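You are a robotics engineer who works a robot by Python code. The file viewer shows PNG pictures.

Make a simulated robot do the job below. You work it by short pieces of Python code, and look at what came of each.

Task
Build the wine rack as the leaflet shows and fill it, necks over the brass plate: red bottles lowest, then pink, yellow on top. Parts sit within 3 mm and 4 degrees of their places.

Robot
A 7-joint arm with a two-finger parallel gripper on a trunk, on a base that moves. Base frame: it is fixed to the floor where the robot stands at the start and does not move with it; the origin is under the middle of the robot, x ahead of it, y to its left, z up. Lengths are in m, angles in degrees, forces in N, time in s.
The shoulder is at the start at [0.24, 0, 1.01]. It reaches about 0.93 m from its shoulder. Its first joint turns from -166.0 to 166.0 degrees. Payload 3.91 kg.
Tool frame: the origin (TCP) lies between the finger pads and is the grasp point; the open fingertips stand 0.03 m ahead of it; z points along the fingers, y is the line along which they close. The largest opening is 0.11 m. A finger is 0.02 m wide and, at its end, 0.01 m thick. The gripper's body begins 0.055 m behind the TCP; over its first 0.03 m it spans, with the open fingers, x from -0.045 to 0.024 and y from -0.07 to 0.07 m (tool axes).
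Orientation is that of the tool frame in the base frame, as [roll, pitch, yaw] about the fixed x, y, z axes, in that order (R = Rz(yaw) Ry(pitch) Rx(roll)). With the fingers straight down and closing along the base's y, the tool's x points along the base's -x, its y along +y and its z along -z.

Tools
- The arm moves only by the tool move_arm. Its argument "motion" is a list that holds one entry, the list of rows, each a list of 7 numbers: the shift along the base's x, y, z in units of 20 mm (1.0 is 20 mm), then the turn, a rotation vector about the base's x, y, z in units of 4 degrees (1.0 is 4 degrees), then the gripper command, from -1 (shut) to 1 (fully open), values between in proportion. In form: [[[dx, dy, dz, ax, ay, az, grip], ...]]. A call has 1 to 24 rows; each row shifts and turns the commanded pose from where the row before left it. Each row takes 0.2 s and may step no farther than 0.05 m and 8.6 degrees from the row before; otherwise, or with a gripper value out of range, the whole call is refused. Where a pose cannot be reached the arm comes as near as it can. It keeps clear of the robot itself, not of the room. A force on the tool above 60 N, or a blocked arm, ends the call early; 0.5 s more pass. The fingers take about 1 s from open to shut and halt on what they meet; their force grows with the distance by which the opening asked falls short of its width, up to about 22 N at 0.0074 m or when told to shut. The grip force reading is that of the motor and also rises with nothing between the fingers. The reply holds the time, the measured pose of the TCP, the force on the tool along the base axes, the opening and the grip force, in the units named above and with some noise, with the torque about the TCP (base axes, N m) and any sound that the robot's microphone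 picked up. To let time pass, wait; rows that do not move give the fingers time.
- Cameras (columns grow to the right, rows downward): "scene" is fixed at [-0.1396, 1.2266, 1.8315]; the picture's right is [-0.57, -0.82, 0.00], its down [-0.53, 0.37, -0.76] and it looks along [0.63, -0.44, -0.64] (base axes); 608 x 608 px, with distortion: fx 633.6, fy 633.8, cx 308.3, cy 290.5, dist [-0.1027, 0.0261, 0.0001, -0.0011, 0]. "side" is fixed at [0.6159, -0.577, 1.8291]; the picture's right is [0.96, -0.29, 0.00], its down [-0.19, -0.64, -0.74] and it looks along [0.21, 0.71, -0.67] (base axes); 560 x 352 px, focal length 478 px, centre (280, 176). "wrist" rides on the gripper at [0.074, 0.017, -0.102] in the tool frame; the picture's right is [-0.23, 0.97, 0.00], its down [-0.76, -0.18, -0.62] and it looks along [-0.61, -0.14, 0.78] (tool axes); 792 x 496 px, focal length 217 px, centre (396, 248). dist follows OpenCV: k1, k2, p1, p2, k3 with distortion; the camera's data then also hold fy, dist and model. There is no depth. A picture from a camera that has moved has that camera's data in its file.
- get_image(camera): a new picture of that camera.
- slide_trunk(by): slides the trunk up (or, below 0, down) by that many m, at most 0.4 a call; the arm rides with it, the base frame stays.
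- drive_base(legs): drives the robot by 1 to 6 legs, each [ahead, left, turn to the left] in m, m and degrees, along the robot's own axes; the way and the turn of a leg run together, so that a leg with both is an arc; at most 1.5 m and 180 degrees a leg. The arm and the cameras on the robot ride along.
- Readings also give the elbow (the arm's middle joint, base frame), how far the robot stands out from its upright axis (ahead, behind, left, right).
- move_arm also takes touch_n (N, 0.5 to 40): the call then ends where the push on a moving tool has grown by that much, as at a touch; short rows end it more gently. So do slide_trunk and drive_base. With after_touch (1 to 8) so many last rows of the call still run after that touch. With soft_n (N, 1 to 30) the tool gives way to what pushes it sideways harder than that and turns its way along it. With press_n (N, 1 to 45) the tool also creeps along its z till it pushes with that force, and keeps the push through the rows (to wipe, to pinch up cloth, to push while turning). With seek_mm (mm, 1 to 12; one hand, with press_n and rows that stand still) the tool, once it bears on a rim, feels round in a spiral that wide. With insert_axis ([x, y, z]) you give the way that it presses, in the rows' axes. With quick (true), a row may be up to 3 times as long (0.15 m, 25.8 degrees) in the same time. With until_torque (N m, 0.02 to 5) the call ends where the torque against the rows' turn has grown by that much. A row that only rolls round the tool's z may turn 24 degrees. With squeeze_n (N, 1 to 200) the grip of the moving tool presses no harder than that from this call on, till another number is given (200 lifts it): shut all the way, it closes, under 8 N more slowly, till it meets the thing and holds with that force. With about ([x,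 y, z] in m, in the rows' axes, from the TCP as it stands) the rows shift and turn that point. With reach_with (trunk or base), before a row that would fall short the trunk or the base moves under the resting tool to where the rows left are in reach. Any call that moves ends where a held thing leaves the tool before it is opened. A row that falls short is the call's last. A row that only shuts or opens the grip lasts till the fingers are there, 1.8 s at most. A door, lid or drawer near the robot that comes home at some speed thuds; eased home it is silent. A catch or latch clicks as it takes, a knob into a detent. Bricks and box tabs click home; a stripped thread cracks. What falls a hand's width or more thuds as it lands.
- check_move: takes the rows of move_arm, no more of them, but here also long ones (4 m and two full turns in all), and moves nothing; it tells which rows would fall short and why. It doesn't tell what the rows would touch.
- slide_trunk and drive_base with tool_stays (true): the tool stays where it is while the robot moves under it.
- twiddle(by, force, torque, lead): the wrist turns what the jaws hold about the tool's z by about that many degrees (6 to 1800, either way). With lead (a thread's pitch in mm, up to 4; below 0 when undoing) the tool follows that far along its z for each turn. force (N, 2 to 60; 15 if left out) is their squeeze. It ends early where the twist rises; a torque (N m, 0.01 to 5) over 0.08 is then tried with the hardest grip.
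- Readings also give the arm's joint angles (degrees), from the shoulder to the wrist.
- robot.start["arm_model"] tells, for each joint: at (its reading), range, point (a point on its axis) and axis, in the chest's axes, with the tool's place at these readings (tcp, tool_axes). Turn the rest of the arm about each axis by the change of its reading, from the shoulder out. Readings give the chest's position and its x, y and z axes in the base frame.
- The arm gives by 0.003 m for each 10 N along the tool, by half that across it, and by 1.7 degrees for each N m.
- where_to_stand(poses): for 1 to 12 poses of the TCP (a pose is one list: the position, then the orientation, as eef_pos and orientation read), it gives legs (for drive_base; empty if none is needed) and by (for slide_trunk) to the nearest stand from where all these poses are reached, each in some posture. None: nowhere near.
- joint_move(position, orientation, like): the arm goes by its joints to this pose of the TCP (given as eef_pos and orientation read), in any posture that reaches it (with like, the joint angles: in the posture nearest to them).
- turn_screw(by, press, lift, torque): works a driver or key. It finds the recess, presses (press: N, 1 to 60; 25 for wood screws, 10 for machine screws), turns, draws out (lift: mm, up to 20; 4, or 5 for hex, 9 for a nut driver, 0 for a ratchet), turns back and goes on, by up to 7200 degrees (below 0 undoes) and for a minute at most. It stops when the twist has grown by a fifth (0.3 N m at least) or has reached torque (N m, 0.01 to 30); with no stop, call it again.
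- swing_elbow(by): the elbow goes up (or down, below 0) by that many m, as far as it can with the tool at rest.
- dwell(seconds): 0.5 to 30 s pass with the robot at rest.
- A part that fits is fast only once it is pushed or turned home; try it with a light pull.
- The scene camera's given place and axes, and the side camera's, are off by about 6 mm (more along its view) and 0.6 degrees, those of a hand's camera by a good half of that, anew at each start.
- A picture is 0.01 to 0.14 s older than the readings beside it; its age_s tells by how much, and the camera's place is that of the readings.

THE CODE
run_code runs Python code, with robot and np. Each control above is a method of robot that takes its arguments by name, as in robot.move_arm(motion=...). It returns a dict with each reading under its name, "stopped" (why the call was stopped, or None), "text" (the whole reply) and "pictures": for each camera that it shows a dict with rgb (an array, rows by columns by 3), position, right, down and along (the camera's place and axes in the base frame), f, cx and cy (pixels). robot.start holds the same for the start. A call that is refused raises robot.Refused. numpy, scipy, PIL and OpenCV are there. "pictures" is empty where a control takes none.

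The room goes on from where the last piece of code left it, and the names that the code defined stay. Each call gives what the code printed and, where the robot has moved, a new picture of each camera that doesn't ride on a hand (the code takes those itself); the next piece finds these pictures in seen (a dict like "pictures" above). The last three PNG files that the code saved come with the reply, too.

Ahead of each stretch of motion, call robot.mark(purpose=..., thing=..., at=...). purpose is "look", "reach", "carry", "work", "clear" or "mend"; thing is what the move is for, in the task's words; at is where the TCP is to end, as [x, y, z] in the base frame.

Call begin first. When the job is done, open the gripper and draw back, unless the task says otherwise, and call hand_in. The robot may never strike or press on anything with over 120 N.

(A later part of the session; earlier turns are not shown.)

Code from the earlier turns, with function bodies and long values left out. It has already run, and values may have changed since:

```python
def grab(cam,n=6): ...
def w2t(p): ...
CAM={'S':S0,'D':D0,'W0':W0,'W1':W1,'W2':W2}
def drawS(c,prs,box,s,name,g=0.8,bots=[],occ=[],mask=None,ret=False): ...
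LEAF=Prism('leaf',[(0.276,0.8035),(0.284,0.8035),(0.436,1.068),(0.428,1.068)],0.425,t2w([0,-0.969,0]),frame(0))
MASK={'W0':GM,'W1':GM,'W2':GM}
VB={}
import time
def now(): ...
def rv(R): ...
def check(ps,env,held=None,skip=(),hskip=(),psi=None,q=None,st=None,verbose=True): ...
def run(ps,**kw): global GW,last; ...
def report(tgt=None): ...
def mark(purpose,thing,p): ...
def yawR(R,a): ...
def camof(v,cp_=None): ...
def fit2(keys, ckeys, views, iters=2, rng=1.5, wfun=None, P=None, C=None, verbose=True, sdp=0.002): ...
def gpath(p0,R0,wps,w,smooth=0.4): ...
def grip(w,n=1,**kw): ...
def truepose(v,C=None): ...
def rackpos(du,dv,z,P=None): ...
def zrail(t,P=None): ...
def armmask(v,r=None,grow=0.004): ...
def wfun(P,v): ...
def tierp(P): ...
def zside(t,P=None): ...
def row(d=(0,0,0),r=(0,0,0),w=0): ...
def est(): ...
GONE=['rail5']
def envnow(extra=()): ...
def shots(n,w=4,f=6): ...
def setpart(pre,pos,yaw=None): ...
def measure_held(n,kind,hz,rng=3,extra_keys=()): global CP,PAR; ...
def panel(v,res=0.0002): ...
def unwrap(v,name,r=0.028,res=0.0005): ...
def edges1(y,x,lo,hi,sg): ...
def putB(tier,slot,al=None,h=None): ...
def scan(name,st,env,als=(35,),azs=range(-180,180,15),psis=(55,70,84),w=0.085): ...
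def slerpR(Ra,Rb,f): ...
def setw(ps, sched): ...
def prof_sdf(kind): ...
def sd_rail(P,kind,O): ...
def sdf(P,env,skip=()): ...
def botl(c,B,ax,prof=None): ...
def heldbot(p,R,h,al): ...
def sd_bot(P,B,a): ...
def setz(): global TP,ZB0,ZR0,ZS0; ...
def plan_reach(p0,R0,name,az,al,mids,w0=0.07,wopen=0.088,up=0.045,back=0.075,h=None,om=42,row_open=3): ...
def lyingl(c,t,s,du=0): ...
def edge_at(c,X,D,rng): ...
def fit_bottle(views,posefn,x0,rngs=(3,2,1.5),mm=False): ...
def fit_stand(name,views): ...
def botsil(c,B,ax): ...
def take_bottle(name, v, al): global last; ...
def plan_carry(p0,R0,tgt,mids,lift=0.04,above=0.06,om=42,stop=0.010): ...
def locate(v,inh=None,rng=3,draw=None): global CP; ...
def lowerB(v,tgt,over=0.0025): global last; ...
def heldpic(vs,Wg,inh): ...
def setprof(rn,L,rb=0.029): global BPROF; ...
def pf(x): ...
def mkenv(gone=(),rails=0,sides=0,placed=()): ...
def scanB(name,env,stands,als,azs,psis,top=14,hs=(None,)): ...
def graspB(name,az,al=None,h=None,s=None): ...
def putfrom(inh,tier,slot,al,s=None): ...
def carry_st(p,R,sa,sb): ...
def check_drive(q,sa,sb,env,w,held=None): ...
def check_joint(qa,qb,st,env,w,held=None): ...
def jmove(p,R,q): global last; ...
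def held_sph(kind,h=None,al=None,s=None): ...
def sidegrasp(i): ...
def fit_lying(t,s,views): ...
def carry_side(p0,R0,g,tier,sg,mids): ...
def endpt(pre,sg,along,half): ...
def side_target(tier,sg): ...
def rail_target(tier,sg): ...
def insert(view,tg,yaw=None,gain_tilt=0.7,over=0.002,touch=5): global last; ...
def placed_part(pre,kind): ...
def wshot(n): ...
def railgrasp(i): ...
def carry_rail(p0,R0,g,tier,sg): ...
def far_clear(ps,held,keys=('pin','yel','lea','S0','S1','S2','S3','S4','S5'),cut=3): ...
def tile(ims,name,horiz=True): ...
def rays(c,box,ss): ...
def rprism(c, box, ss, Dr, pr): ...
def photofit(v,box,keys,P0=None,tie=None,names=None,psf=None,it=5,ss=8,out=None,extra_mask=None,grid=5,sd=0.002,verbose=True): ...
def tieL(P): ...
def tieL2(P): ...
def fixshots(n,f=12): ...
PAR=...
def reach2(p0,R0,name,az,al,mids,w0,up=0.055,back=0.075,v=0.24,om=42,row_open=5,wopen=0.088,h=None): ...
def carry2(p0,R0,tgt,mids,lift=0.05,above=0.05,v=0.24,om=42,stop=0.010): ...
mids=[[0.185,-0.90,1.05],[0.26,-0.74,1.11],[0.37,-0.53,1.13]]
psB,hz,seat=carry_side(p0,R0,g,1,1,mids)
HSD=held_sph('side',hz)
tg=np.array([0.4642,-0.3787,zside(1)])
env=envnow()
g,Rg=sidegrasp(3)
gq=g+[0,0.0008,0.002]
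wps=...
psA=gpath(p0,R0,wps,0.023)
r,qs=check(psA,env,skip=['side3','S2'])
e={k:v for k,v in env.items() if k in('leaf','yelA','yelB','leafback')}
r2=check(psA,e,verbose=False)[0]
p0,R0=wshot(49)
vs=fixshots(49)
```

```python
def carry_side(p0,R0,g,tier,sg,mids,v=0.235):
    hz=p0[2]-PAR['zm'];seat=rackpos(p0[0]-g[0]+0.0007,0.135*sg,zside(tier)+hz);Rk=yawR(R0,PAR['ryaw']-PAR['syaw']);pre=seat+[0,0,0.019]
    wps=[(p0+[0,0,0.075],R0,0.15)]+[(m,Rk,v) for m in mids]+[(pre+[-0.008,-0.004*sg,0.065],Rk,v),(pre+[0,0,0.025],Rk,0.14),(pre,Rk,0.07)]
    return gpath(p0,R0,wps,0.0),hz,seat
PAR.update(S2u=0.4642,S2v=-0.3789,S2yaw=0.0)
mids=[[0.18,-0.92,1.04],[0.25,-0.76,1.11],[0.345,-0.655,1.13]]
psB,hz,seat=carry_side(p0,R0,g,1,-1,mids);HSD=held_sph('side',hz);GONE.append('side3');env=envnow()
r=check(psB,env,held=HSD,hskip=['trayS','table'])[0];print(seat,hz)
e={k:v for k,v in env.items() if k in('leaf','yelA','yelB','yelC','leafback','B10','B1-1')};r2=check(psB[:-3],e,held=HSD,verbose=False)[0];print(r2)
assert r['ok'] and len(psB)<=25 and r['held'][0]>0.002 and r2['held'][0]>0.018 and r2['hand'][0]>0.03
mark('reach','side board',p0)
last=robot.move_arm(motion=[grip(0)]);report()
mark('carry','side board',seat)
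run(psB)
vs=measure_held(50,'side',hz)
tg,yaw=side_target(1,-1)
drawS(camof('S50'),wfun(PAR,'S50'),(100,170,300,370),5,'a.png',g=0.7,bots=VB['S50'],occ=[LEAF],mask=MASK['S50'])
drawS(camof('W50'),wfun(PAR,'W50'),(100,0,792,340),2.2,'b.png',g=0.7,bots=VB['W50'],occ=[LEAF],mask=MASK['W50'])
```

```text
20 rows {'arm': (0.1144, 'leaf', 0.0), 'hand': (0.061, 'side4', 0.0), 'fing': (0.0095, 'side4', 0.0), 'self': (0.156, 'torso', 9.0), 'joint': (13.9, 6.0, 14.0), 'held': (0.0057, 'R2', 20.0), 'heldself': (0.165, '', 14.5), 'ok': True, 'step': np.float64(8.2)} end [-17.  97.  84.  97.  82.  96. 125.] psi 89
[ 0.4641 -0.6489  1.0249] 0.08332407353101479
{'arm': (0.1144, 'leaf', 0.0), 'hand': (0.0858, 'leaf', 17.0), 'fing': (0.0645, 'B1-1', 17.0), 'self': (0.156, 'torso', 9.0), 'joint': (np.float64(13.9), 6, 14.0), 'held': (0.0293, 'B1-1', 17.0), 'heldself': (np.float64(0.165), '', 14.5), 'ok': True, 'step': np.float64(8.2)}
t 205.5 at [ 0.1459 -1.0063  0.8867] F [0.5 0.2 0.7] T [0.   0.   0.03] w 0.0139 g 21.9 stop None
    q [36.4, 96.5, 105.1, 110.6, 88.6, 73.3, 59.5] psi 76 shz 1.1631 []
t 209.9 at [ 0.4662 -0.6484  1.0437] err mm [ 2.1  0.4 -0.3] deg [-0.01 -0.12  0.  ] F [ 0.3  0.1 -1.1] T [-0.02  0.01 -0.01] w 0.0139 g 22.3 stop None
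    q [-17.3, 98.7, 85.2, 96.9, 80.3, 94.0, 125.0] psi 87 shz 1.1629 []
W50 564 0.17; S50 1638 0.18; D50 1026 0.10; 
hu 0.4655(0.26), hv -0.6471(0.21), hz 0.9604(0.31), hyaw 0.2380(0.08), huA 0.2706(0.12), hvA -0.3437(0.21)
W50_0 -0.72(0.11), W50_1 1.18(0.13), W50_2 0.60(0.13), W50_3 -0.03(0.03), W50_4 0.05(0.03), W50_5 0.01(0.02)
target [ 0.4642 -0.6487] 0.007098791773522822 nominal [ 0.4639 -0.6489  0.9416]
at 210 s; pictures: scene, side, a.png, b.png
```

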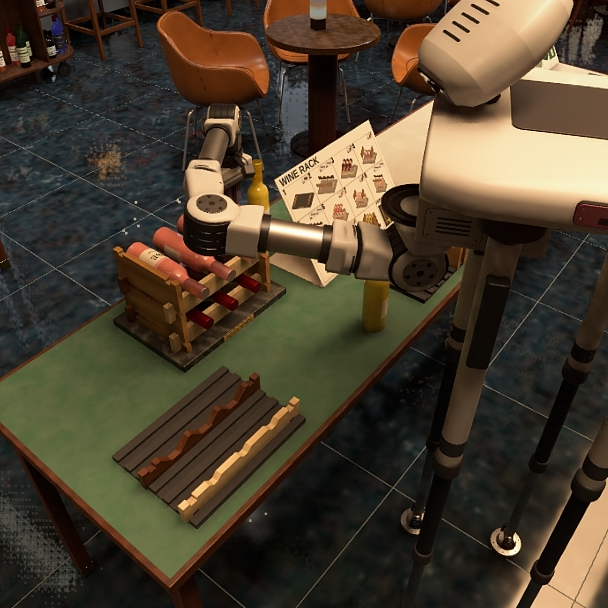

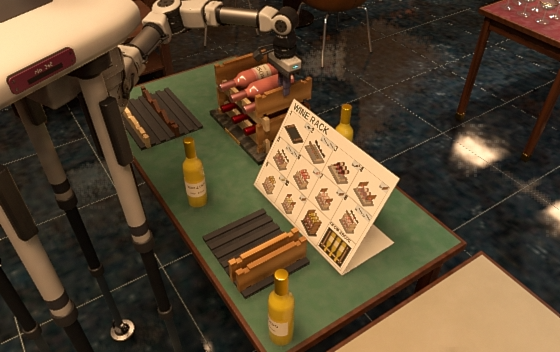

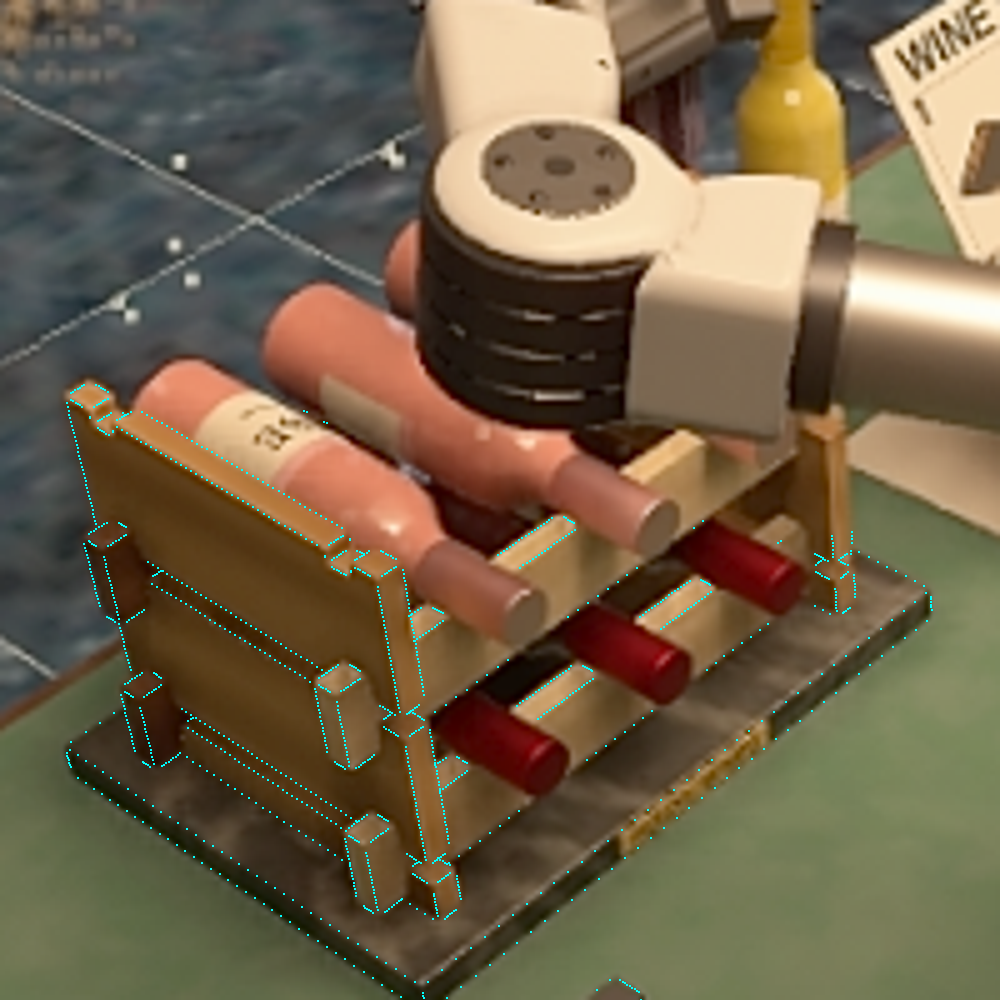

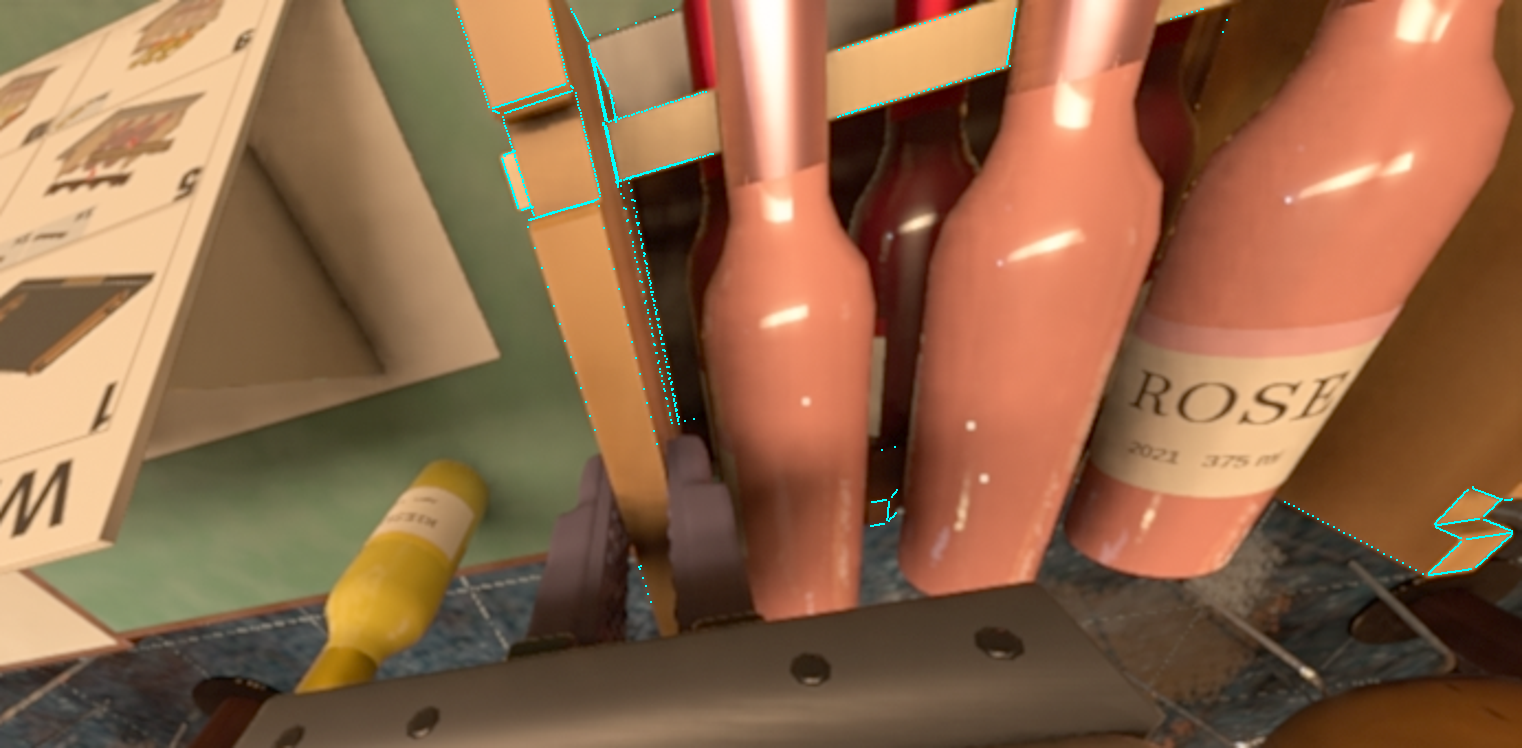

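```python
tg=np.array([0.4644,-0.6488,zside(1)])
mark('carry','side board',tg+[0,0,hz])
insert('W50',tg,0.0)
vs=measure_held(51,'side',hz);print(zside(1))
```

```text
shift [ -0.765   -1.3981 -18.7551] turn [-0.1894  0.2406 -0.238 ]
t 212.0 at [ 0.4651 -0.6509  1.0254] err mm [ 0.4 -2.2 -0. ] deg [ 0.37 -0.22  0.14] F [-0.1  0.3 -0.5] T [0.03 0.01 0.04] w 0.0139 g 22.3 stop stopped in row 7: the force on the tool changed by as much as was asked; the commanded pose now lies on the row's line, as far along as the tool got
    q [-17.3, 97.4, 86.8, 97.7, 81.7, 92.5, 124.4] psi 87 shz 1.1629 []
W51 418 0.19; S51 1634 0.18; D51 1006 0.10; 
hu 0.4642(0.26), hv -0.6492(0.20), hz 0.9410(0.33), hyaw 0.1402(0.09), huA 0.3375(0.11), hvA -0.3641(0.21)
W51_0 -0.93(0.12), W51_1 1.43(0.14), W51_2 -0.50(0.15), W51_3 -0.02(0.04), W51_4 0.01(0.04), W51_5 0.03(0.03)
0.9416000000000002
at 212 s; pictures: scene, side
```

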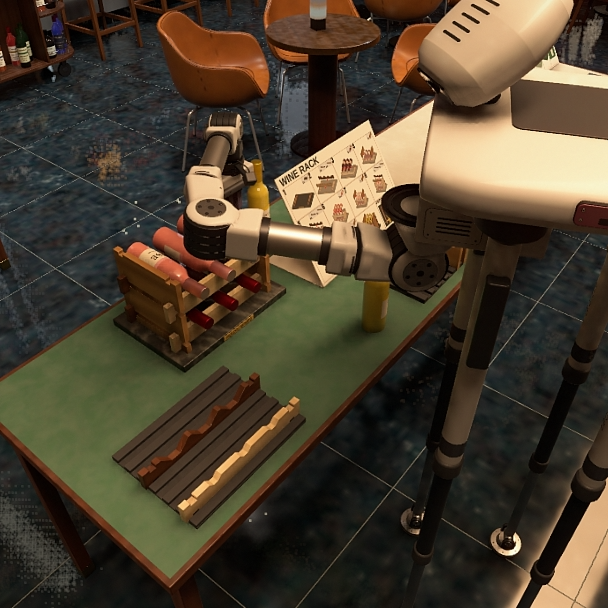

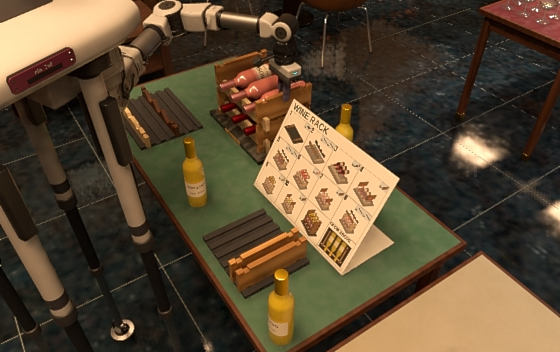

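```python
placed_part('S3','side');PAR['S3z']=zside(1);NS=4
p0,R0=truepose('W51');env=envnow()
g,Rg=railgrasp(3);gq=g+[0,0,0.0008];print(g)
wps=[(p0+[0,0,0.052],R0,0.14),(np.array([0.37,-0.53,1.095]),slerpR(R0,Rg,0.35),0.22,42),(np.array([0.25,-0.35,1.03]),slerpR(R0,Rg,0.8),0.22,42),(gq+[0.008,-0.012,0.08],Rg,0.2,42),(gq+[0,0,0.04],Rg,0.14),(gq,Rg,0.08)]
psA=gpath(p0,R0,wps,0.023);r,qs=check(psA,env,skip=['rail3','S3'])
e={k:v for k,v in env.items() if k in('leaf','yelA','S2','R3','B10','B11','B1-1')};r2=check(psA[4:],e,verbose=False,q=qs[8])[0];print(r2)
assert r['ok'] and len(psA)<=25 and r2['hand'][0]>0.04 and r2['fing'][0]>0.03 and r['fing'][0]>0.0005
mark('clear','side board',p0)
last=robot.move_arm(motion=[grip(0.023)]);report()
mark('reach','dark rail',g)
run(psA)
p0,R0=wshot(52);print(p0,g,np.degrees(rv(R0@Rg.T)))
drawS(camof('W52'),wfun(PAR,'W52'),(0,0,792,400),2,'a.png',g=0.7,bots=VB['W52'],occ=[LEAF],mask=MASK['W52'])
vs=fixshots(52)
P_,C_=fit2(['S2u','S2v','S2z','S2yaw','S3u','S3v','S3z','S3yaw'],{},vs,iters=4,rng=2,wfun=wfun,sdp=0.002)
```

```text
[ 0.1813 -0.2473  0.8441]
21 rows {'arm': (0.1133, 'rail3', 21.0), 'hand': (0.0494, 'rail3', 21.0), 'fing': (0.0018, 'trayL', 21.0), 'self': (0.0762, 'legs', 18.0), 'joint': (18.2, 6.0, 5.5), 'ok': True, 'step': np.float64(7.3)} end [-90.  85. 105. 118. 101.  79.  85.] psi 87
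{'arm': (0.1611, 'yelA', 0.0), 'hand': (0.0848, 'S2', 7.5), 'fing': (0.0577, 'S2', 6.0), 'self': (0.0762, 'legs', 14.0), 'joint': (np.float64(18.2), 6, 1.5), 'ok': True, 'step': np.float64(7.3)}
t 212.8 at [ 0.4651 -0.651   1.0254] F [-0.7 -0.7 -0.6] T [ 0.04 -0.02  0.01] w 0.0226 g 0.0 stop None
    q [-17.3, 97.4, 86.8, 97.7, 81.7, 92.5, 124.4] psi 87 shz 1.1629 []
t 217.5 at [ 0.1832 -0.2474  0.8438] err mm [ 1.8 -0.1 -1.2] deg [-0.03 -0.02  0.25] F [0.9 0.1 0.1] T [ 0.02 -0.02  0.01] w 0.0226 g 0.1 stop None
    q [-89.4, 84.9, 105.0, 118.3, 101.8, 79.5, 84.4] psi 87 shz 1.1634 []
W52 738 0.29; 
W52_0 -0.40(0.08), W52_1 0.05(0.08), W52_2 0.49(0.06), W52_3 -0.02(0.03), W52_4 0.04(0.03), W52_5 -0.04(0.02)
[ 0.1827 -0.2473  0.8442] [ 0.1813 -0.2473  0.8441] [-0.0434  0.0258  0.2149]
S52 1216 0.17; D52 1010 0.10; 
S2u 0.4639(0.41), S2v -0.3792(0.22), S2z 0.9418(0.25), S2yaw 0.0096(0.16), S3u 0.4647(0.38), S3v -0.6495(0.23), S3z 0.9414(0.21), S3yaw 0.0725(0.18)
at 217 s; pictures: scene, side, a.png
```

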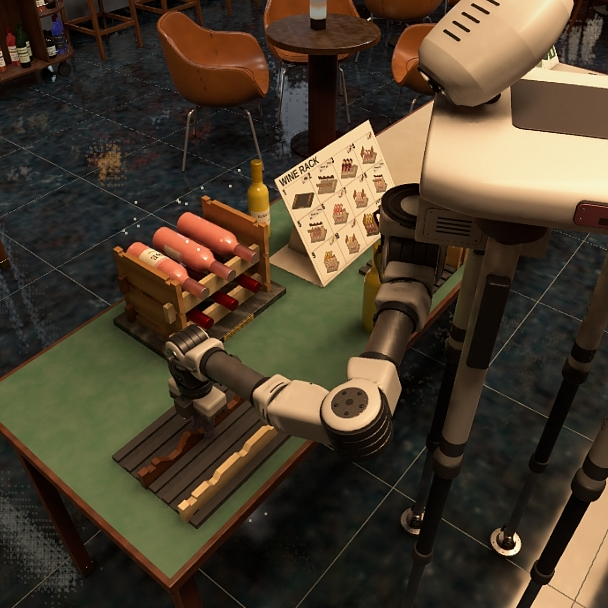

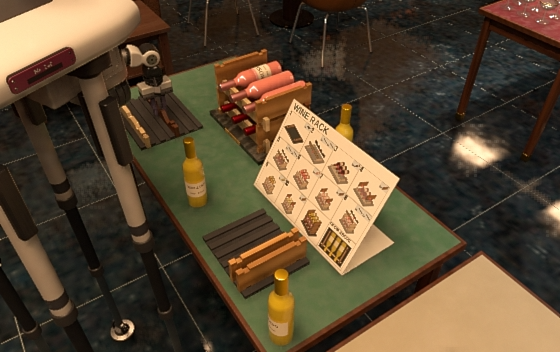

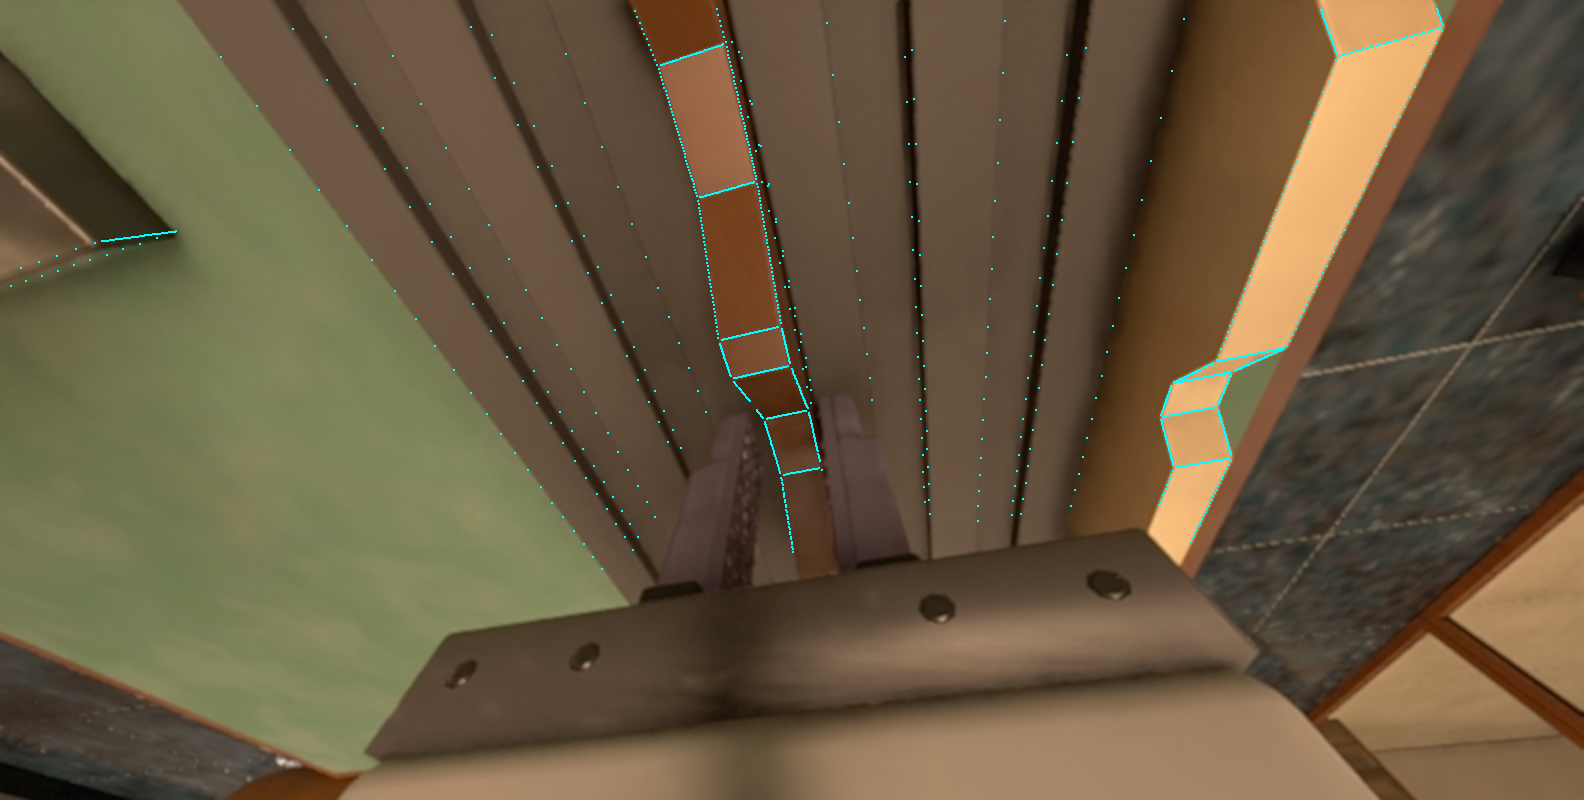

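```python
NM=['S2','S3','S0','S1','R2','R3']
t0=time.time();Pb=dict(P_,S2z=zside(1),S3z=zside(1))
Pq=photofit('S52',(106,240,188,318),['S2u','S2v','S2yaw','S2uA'],P0=Pb,names=NM,extra_mask=MASK['S52'],out='a.png',it=3,ss=6)
Pq=photofit('S52',(196,190,276,262),['S3u','S3v','S3yaw'],P0=Pq,names=NM,extra_mask=MASK['S52'],out='b.png',it=3,ss=6)
Pq2=photofit('D52',(206,44,318,135),['S2u','S2v','S3u','S3v'],P0=Pq,names=NM,extra_mask=MASK['D52'],out='c.png',it=3,ss=6)
def cross2(Pa,Pb_,pre,ztop):
    # the two cameras' estimates at an assumed height -> position and height
    X=[]
    for P,v in((Pa,'S52'),(Pb_,'D52')):
        x=np.array([P[pre+'u'],P[pre+'v'],ztop]);d=x-w2t(camof(v)['position']);X.append((x,d/d[2]))
    dd=X[0][1]-X[1][1];dz=-((X[0][0]-X[1][0])@dd)/(dd@dd);print(pre,'dz %.1f'%(dz*1000),X[0][0]+dz*X[0][1],X[1][0]+dz*X[1][1])
for s in('S2','S3'): cross2(Pq,Pq2,s,1.01)
print(time.time()-t0)
psB,hz,seat=carry_rail(p0,R0,g,2,1);print(hz,seat);HR=held_sph('rail',hz)
r=check(psB,envnow(['rail3']),held=HR,hskip=['trayL','table'])[0];far_clear(psB,HR,keys=('yel','lea','S2','S3','B10','B11','B1-','R3'))
```

```text
S52 S2u 0.4641(0.09), S2v -0.3793(0.13), S2yaw -0.0709(0.03), S2uA -0.2219(0.09) psf [0.38 0.61 1.2 ] rms 1.3
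S52 S3u 0.4646(0.09), S3v -0.6494(0.05), S3yaw -0.0330(0.04) psf [0.36 0.74 1.2 ] rms 2.1
D52 S2u 0.4637(0.18), S2v -0.3792(0.15), S3u 0.4641(0.19), S3v -0.6502(0.12) psf [0.57 0.75 1.2 ] rms 2.5
S2 dz 0.0 [ 0.464  -0.3793  1.01  ] [ 0.4636 -0.3793  1.01  ]
S3 dz -0.3 [ 0.465  -0.6497  1.0097] [ 0.4644 -0.6498  1.0097]
20.32279634475708
0.03952601765769059 [ 0.5411 -0.5138  1.041 ]
19 rows {'arm': (0.123, 'rail0', 0.0), 'hand': (0.0694, 'rail0', 0.0), 'fing': (0.0005, 'trayL', 0.0), 'self': (0.077, 'legs', 2.0), 'joint': (17.9, 6.0, 14.0), 'held': (0.0035, 'S3', 19.0), 'heldself': (0.159, '', 14.0), 'ok': True, 'step': np.float64(7.1)} end [-21. 100.  87.  77.  81.  95.  59.] psi 86
far (0.0277, 'S2', 16.0) (0.1133, 'S2', 6.0) (0.0485, 'S2', 11.0)
at 217 s; pictures: a.png, b.png
```

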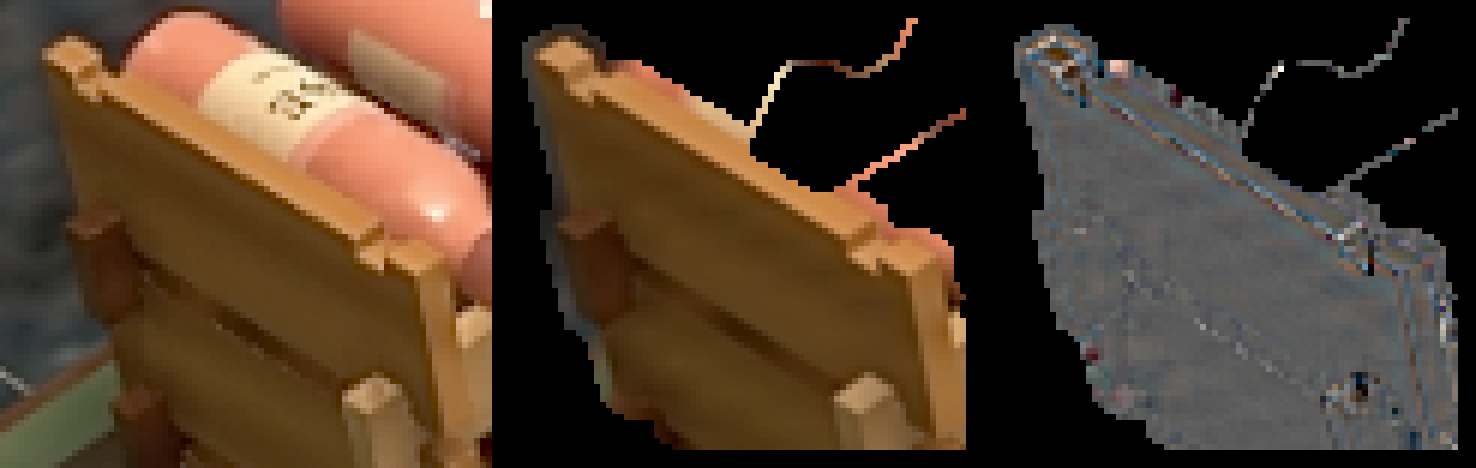

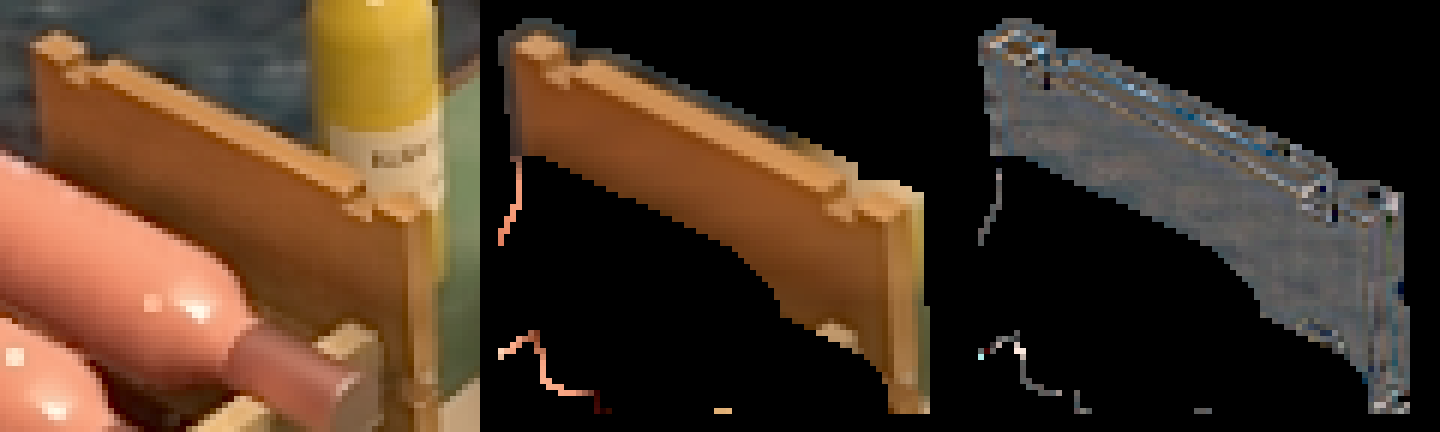

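```python
PAR.update(S2u=0.4639,S2v=-0.3791,S2yaw=-0.03,S3u=0.4647,S3v=-0.6496,S3yaw=0.02)
GONE.append('rail3')
mark('reach','dark rail',p0)
last=robot.move_arm(motion=[grip(0)]);report()
mark('carry','dark rail',seat)
run(psB)
vs=measure_held(53,'dark',hz)
tg,yaw=rail_target(2,1)
drawS(camof('S53'),wfun(PAR,'S53'),(90,150,290,350),5,'a.png',g=0.7,bots=VB['S53'],occ=[LEAF],mask=MASK['S53'])
drawS(camof('W53'),wfun(PAR,'W53'),(100,0,792,340),2.2,'b.png',g=0.7,bots=VB['W53'],occ=[LEAF],mask=MASK['W53'])
```

```text
t 218.2 at [ 0.183  -0.2473  0.8439] F [ 0.3  0.  -0.2] T [ 0.03 -0.01  0.03] w 0.0131 g 22.0 stop None
    q [-89.4, 85.0, 105.0, 118.3, 101.8, 79.4, 84.4] psi 87 shz 1.1634 []
t 222.4 at [ 0.5426 -0.5129  1.0593] err mm [ 1.6  0.9 -0.7] deg [-0.07 -0.31 -0.26] F [ 0.  -0.5 -1. ] T [ 0.02 -0.02 -0.01] w 0.013 g 22.4 stop None
    q [-21.3, 102.6, 90.5, 77.4, 77.6, 92.0, 59.2] psi 82 shz 1.1634 []
W53 1160 0.15; S53 1596 0.19; D53 1027 0.10; 
hu 0.5416(0.24), hv -0.5134(0.27), hz 1.0198(0.37), hyaw -0.3128(0.11), huA -0.2018(0.20), hvA -0.0974(0.24)
W53_0 -1.11(0.13), W53_1 -0.49(0.25), W53_2 0.11(0.27), W53_3 -0.01(0.03), W53_4 0.01(0.02), W53_5 0.01(0.02)
target [ 0.5416 -0.5142] 0.15320790834858217 nominal [ 0.5411 -0.5137  1.0015]
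at 222 s; pictures: scene, side, a.png, b.png
```

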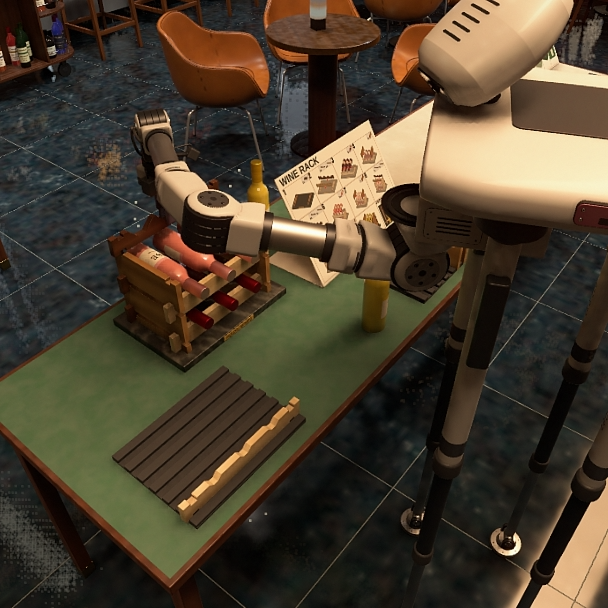

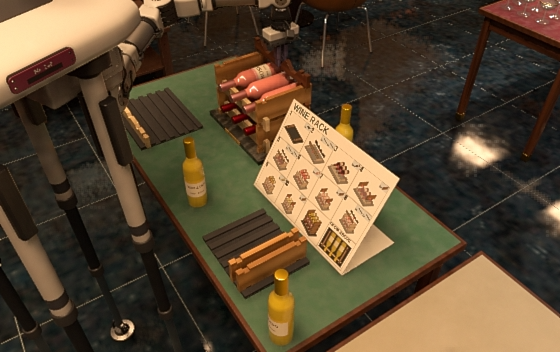

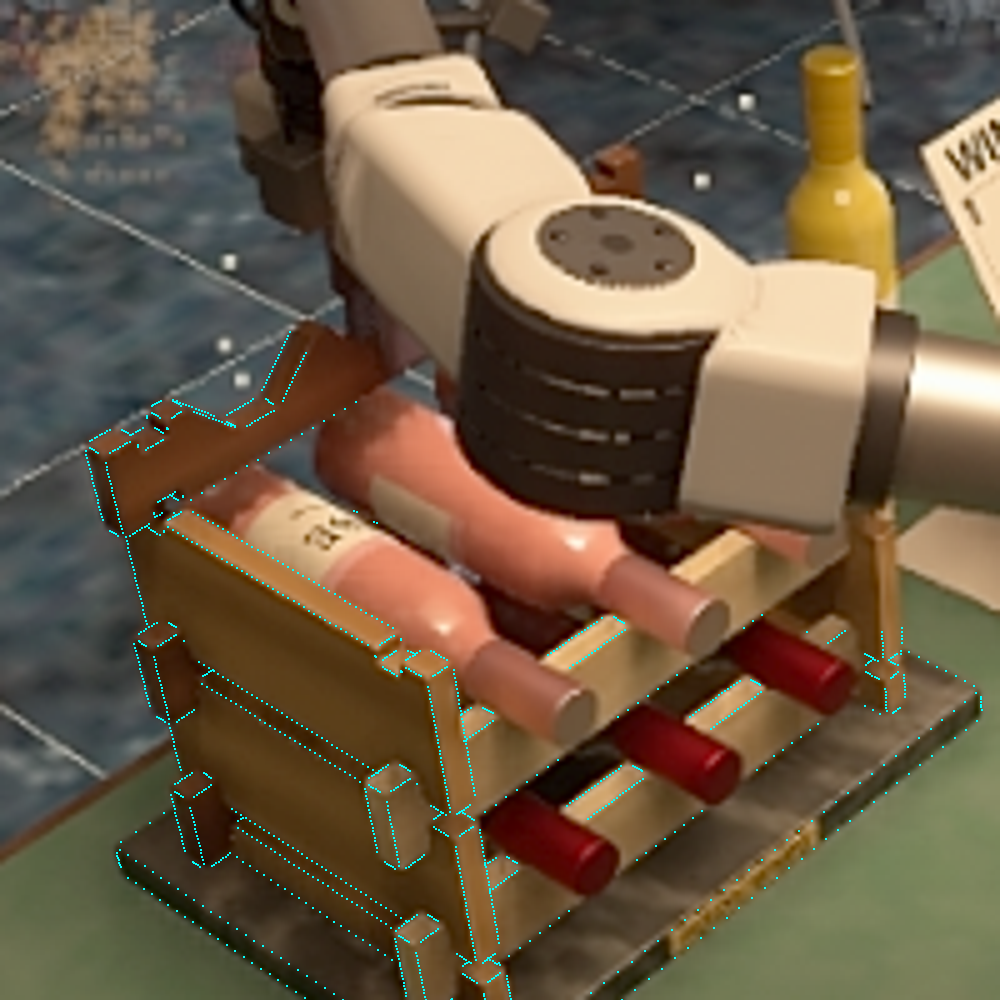

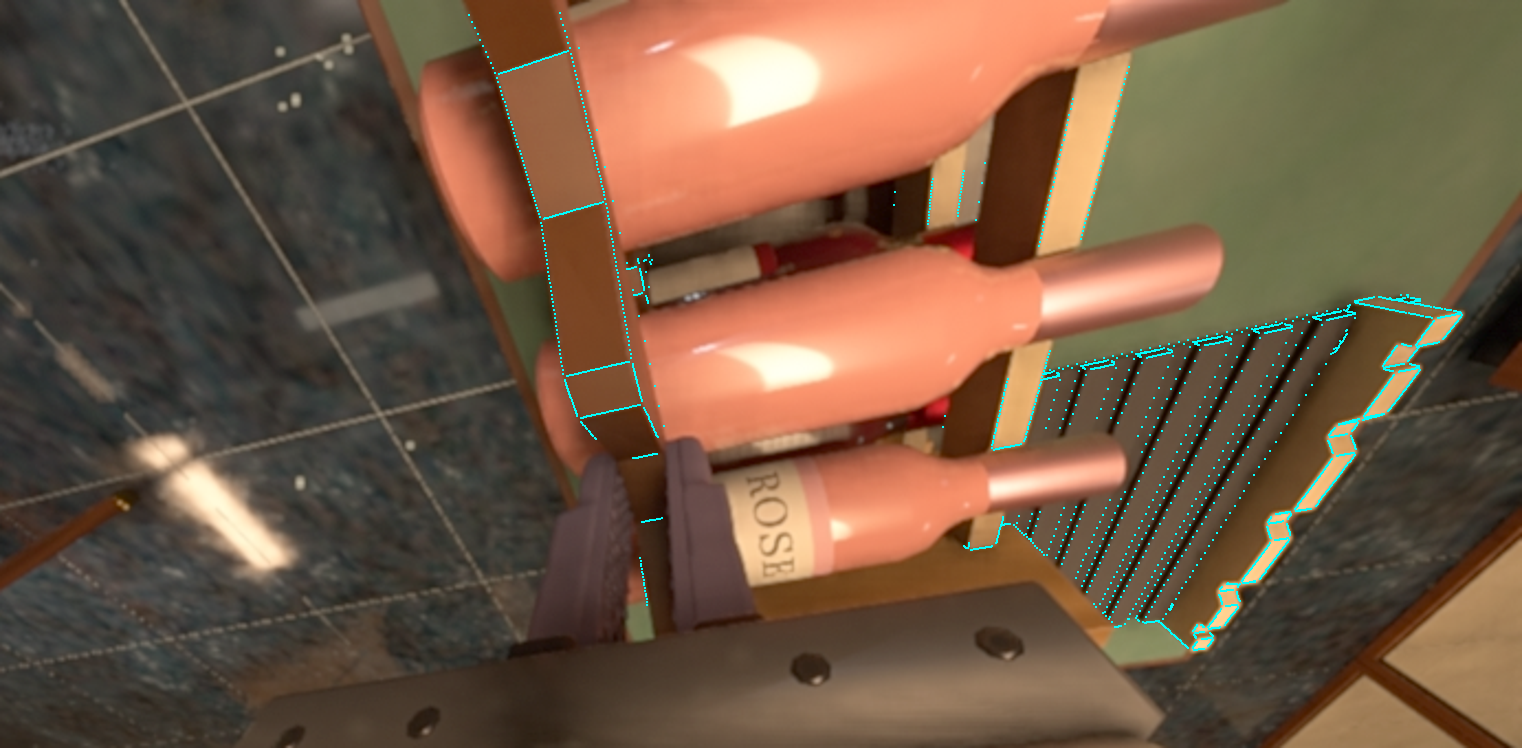

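```python
CAM['S53']=grab('scene',14);CAM['D53']=grab('side',14)
def photoheld(n,boxS,boxD,NM,keys=('hu','hv')):
    vS,vD='S%d'%n,'D%d'%n
    Pa=photofit(vS,boxS,list(keys),names=NM,extra_mask=armmask(vS,grow=-0.003),out='a.png',it=3,ss=6)
    Pb=photofit(vD,boxD,list(keys),names=NM,extra_mask=armmask(vD,grow=-0.001),out='b.png',it=3,ss=6)
    X=[]
    for P,v in((Pa,vS),(Pb,vD)):
        x=np.array([P['hu'],P['hv'],PAR['hz']]);d=x-w2t(camof(v)['position']);X.append((x,d/d[2]))
    dd=X[0][1]-X[1][1];dz=-((X[0][0]-X[1][0])@dd)/(dd@dd);print('dz %.1f'%(dz*1000),X[0][0]+dz*X[0][1],X[1][0]+dz*X[1][1])
photoheld(53,(100,205,170,280),(246,30,322,90),['h','S2','S3','R2'])
```

```text
S53 hu 0.5414(0.15), hv -0.5136(0.13) psf [0.38 0.41 1.2 ] rms 1.5
D53 hu 0.5408(0.23), hv -0.5146(0.32) psf [0.61 0.75 1.2 ] rms 2.2
dz -0.4 [ 0.5419 -0.514   1.0194] [ 0.5412 -0.514   1.0194]
at 222 s; pictures: a.png, b.png
```

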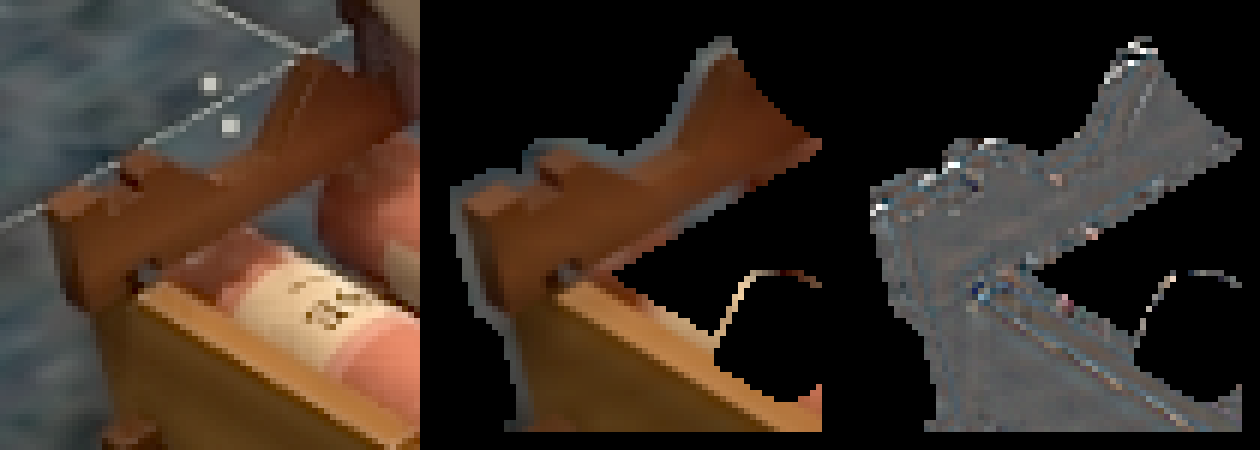

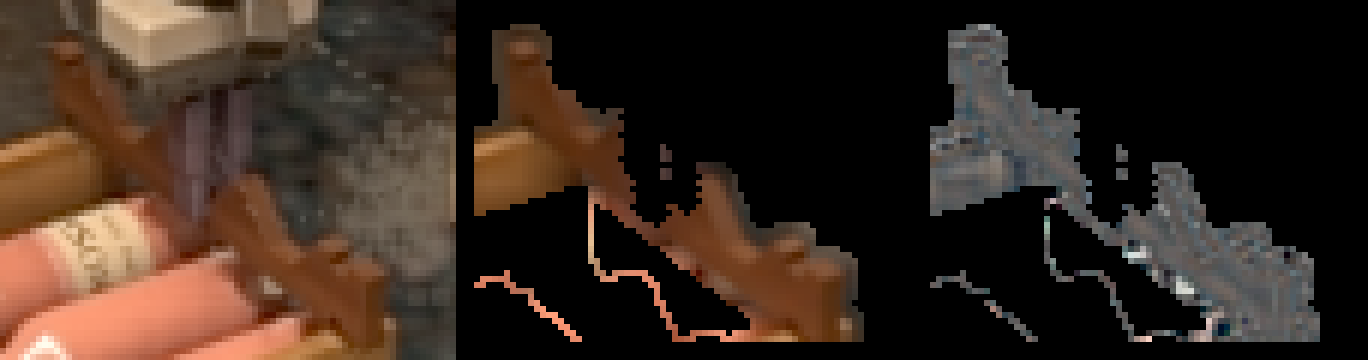

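```python
PAR['hv']=-0.5138
tg=np.array([0.5418,-0.5143,zrail(2)])
mark('carry','dark rail',tg+[0,0,hz])
insert('W53',tg,0.08)
vs=measure_held(54,'dark',hz);print(zrail(2))
```

```text
shift [  0.2424  -0.5986 -18.2713] turn [0.1413 0.0682 0.3928]
t 224.2 at [ 0.5416 -0.5144  1.0444] err mm [-0.1 -0.4  3.3] deg [0.76 0.21 0.04] F [ 0.4  0.7 -1.1] T [-0.05 -0.02 -0.02] w 0.013 g 21.4 stop stopped in row 7: the force on the tool changed by as much as was asked; the commanded pose now lies on the row's line, as far along as the tool got
    q [-21.0, 101.9, 91.7, 78.0, 78.7, 91.2, 58.1] psi 81 shz 1.1634 []
W54 1125 0.15; S54 1580 0.19; D54 1009 0.10; 
hu 0.5415(0.23), hv -0.5145(0.28), hz 1.0044(0.36), hyaw -0.1566(0.10), huA 0.5992(0.19), hvA -0.0501(0.23)
W54_0 -0.38(0.14), W54_1 -0.49(0.27), W54_2 -0.23(0.25), W54_3 -0.07(0.03), W54_4 -0.05(0.02), W54_5 -0.03(0.02)
1.0015000000000003
at 224 s; pictures: scene, side
```

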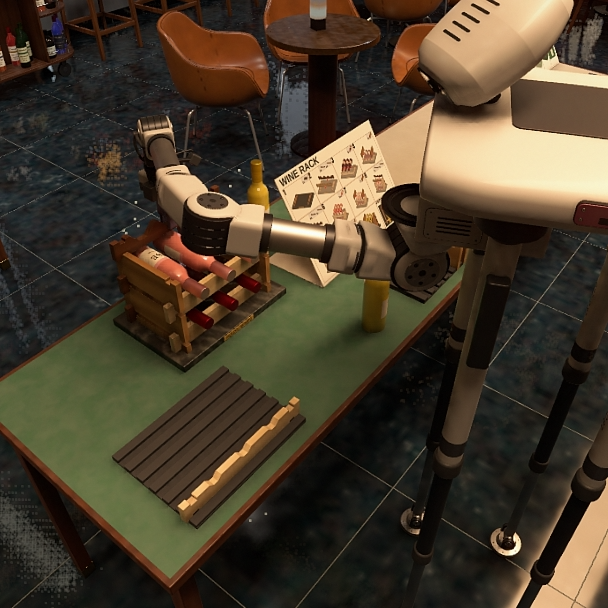

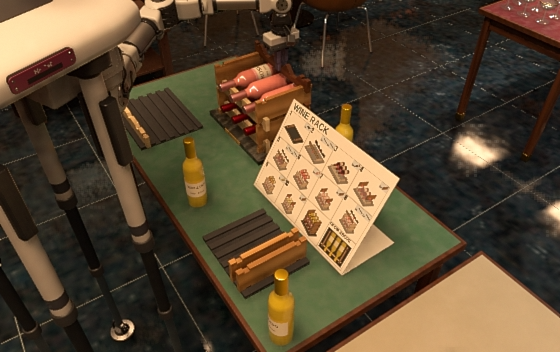

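```python
CAM['S54']=grab('scene',14);CAM['D54']=grab('side',14)
photoheld(54,(100,210,170,285),(246,34,322,94),['h','S2','S3','R2'])
Pl=photofit('S54',(100,210,170,285),['hu','hv','S2u','S2v'],names=['h','S2','R2'],extra_mask=armmask('S54',grow=-0.003),it=3,ss=6)
drawS(camof('S54'),wfun(PAR,'S54'),(100,215,160,275),14,'c.png',g=0.7,bots=VB['S54'],occ=[LEAF],mask=MASK['S54'])
```

```text
S54 hu 0.5419(0.19), hv -0.5150(0.15) psf [0.36 0.47 1.2 ] rms 1.3
D54 hu 0.5413(0.20), hv -0.5153(0.32) psf [0.68 0.75 1.2 ] rms 2.4
dz -0.1 [ 0.542  -0.5151  1.0043] [ 0.5414 -0.5152  1.0043]
S54 hu 0.5419(0.19), hv -0.5150(0.15), S2u 0.4637(0.20), S2v -0.3790(0.05) psf [0.37 0.48 1.2 ] rms 1.3
at 224 s; pictures: a.png, b.png, c.png
```

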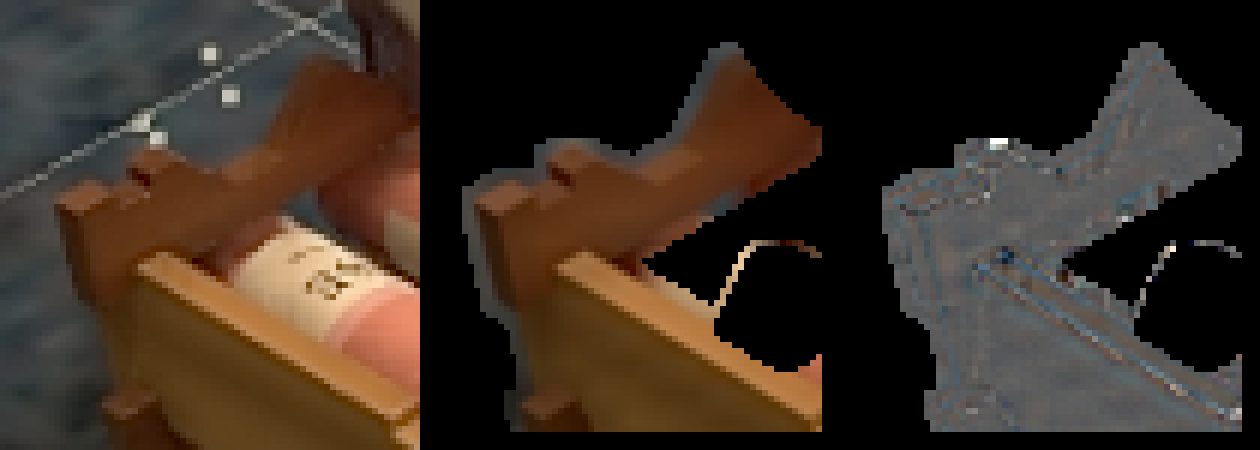

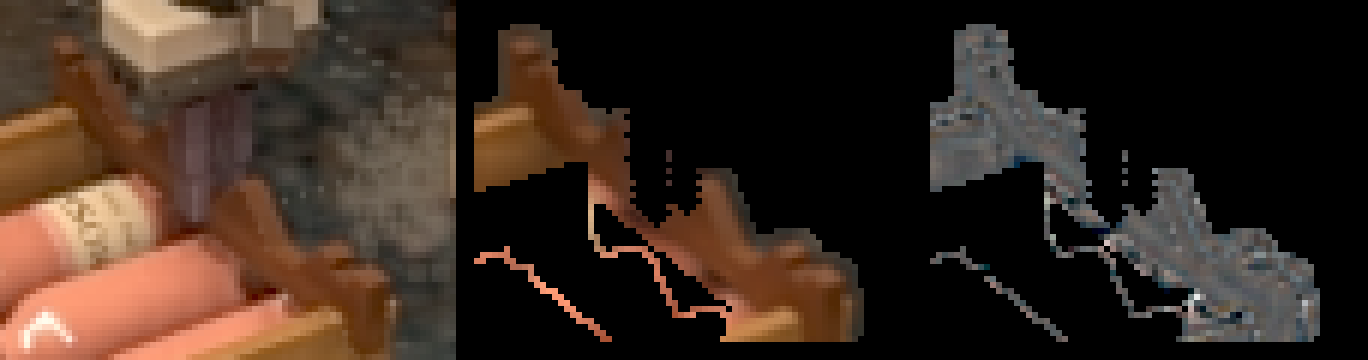

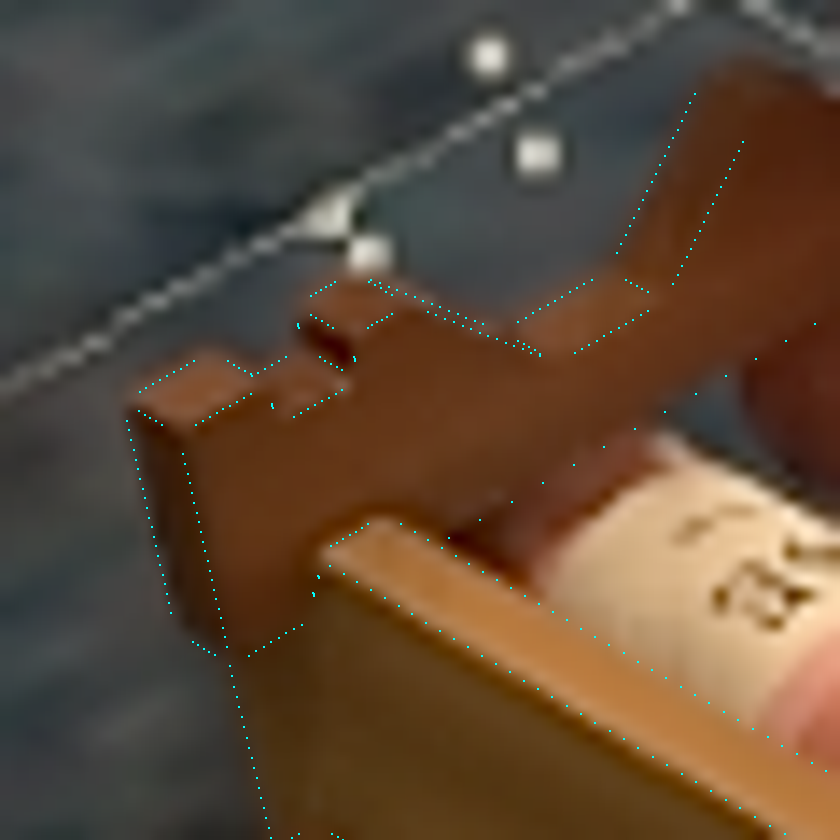

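```python
p0,R0=truepose('W54')
mark('carry','dark rail',p0+[0,0.0005,-0.003])
rw=[row([0,0.0005,-0.0006],[-0.2,0,0.18])]+[row([0,0,-0.0019],[-0.17,0,0])]*2+[row()]
last=robot.move_arm(motion=[rw],touch_n=6);report()
vs=measure_held(55,'dark',hz);print(zrail(2))
```

```text
t 225.2 at [ 0.5406 -0.5136  1.0412] F [1.1 0.4 1.7] T [-0.1   0.02 -0.03] w 0.013 g 21.8 stop None
    q [-21.3, 101.3, 91.6, 78.0, 78.5, 90.8, 58.5] psi 82 shz 1.1642 []
W55 1103 0.15; S55 1570 0.19; D55 1013 0.10; 
hu 0.5413(0.24), hv -0.5139(0.27), hz 1.0016(0.35), hyaw -0.0938(0.11), huA -0.0719(0.19), hvA -0.0406(0.23)
W55_0 0.68(0.14), W55_1 -0.27(0.26), W55_2 -0.08(0.25), W55_3 0.01(0.03), W55_4 0.01(0.02), W55_5 -0.00(0.02)
1.0015000000000003
at 225 s; pictures: scene, side
```

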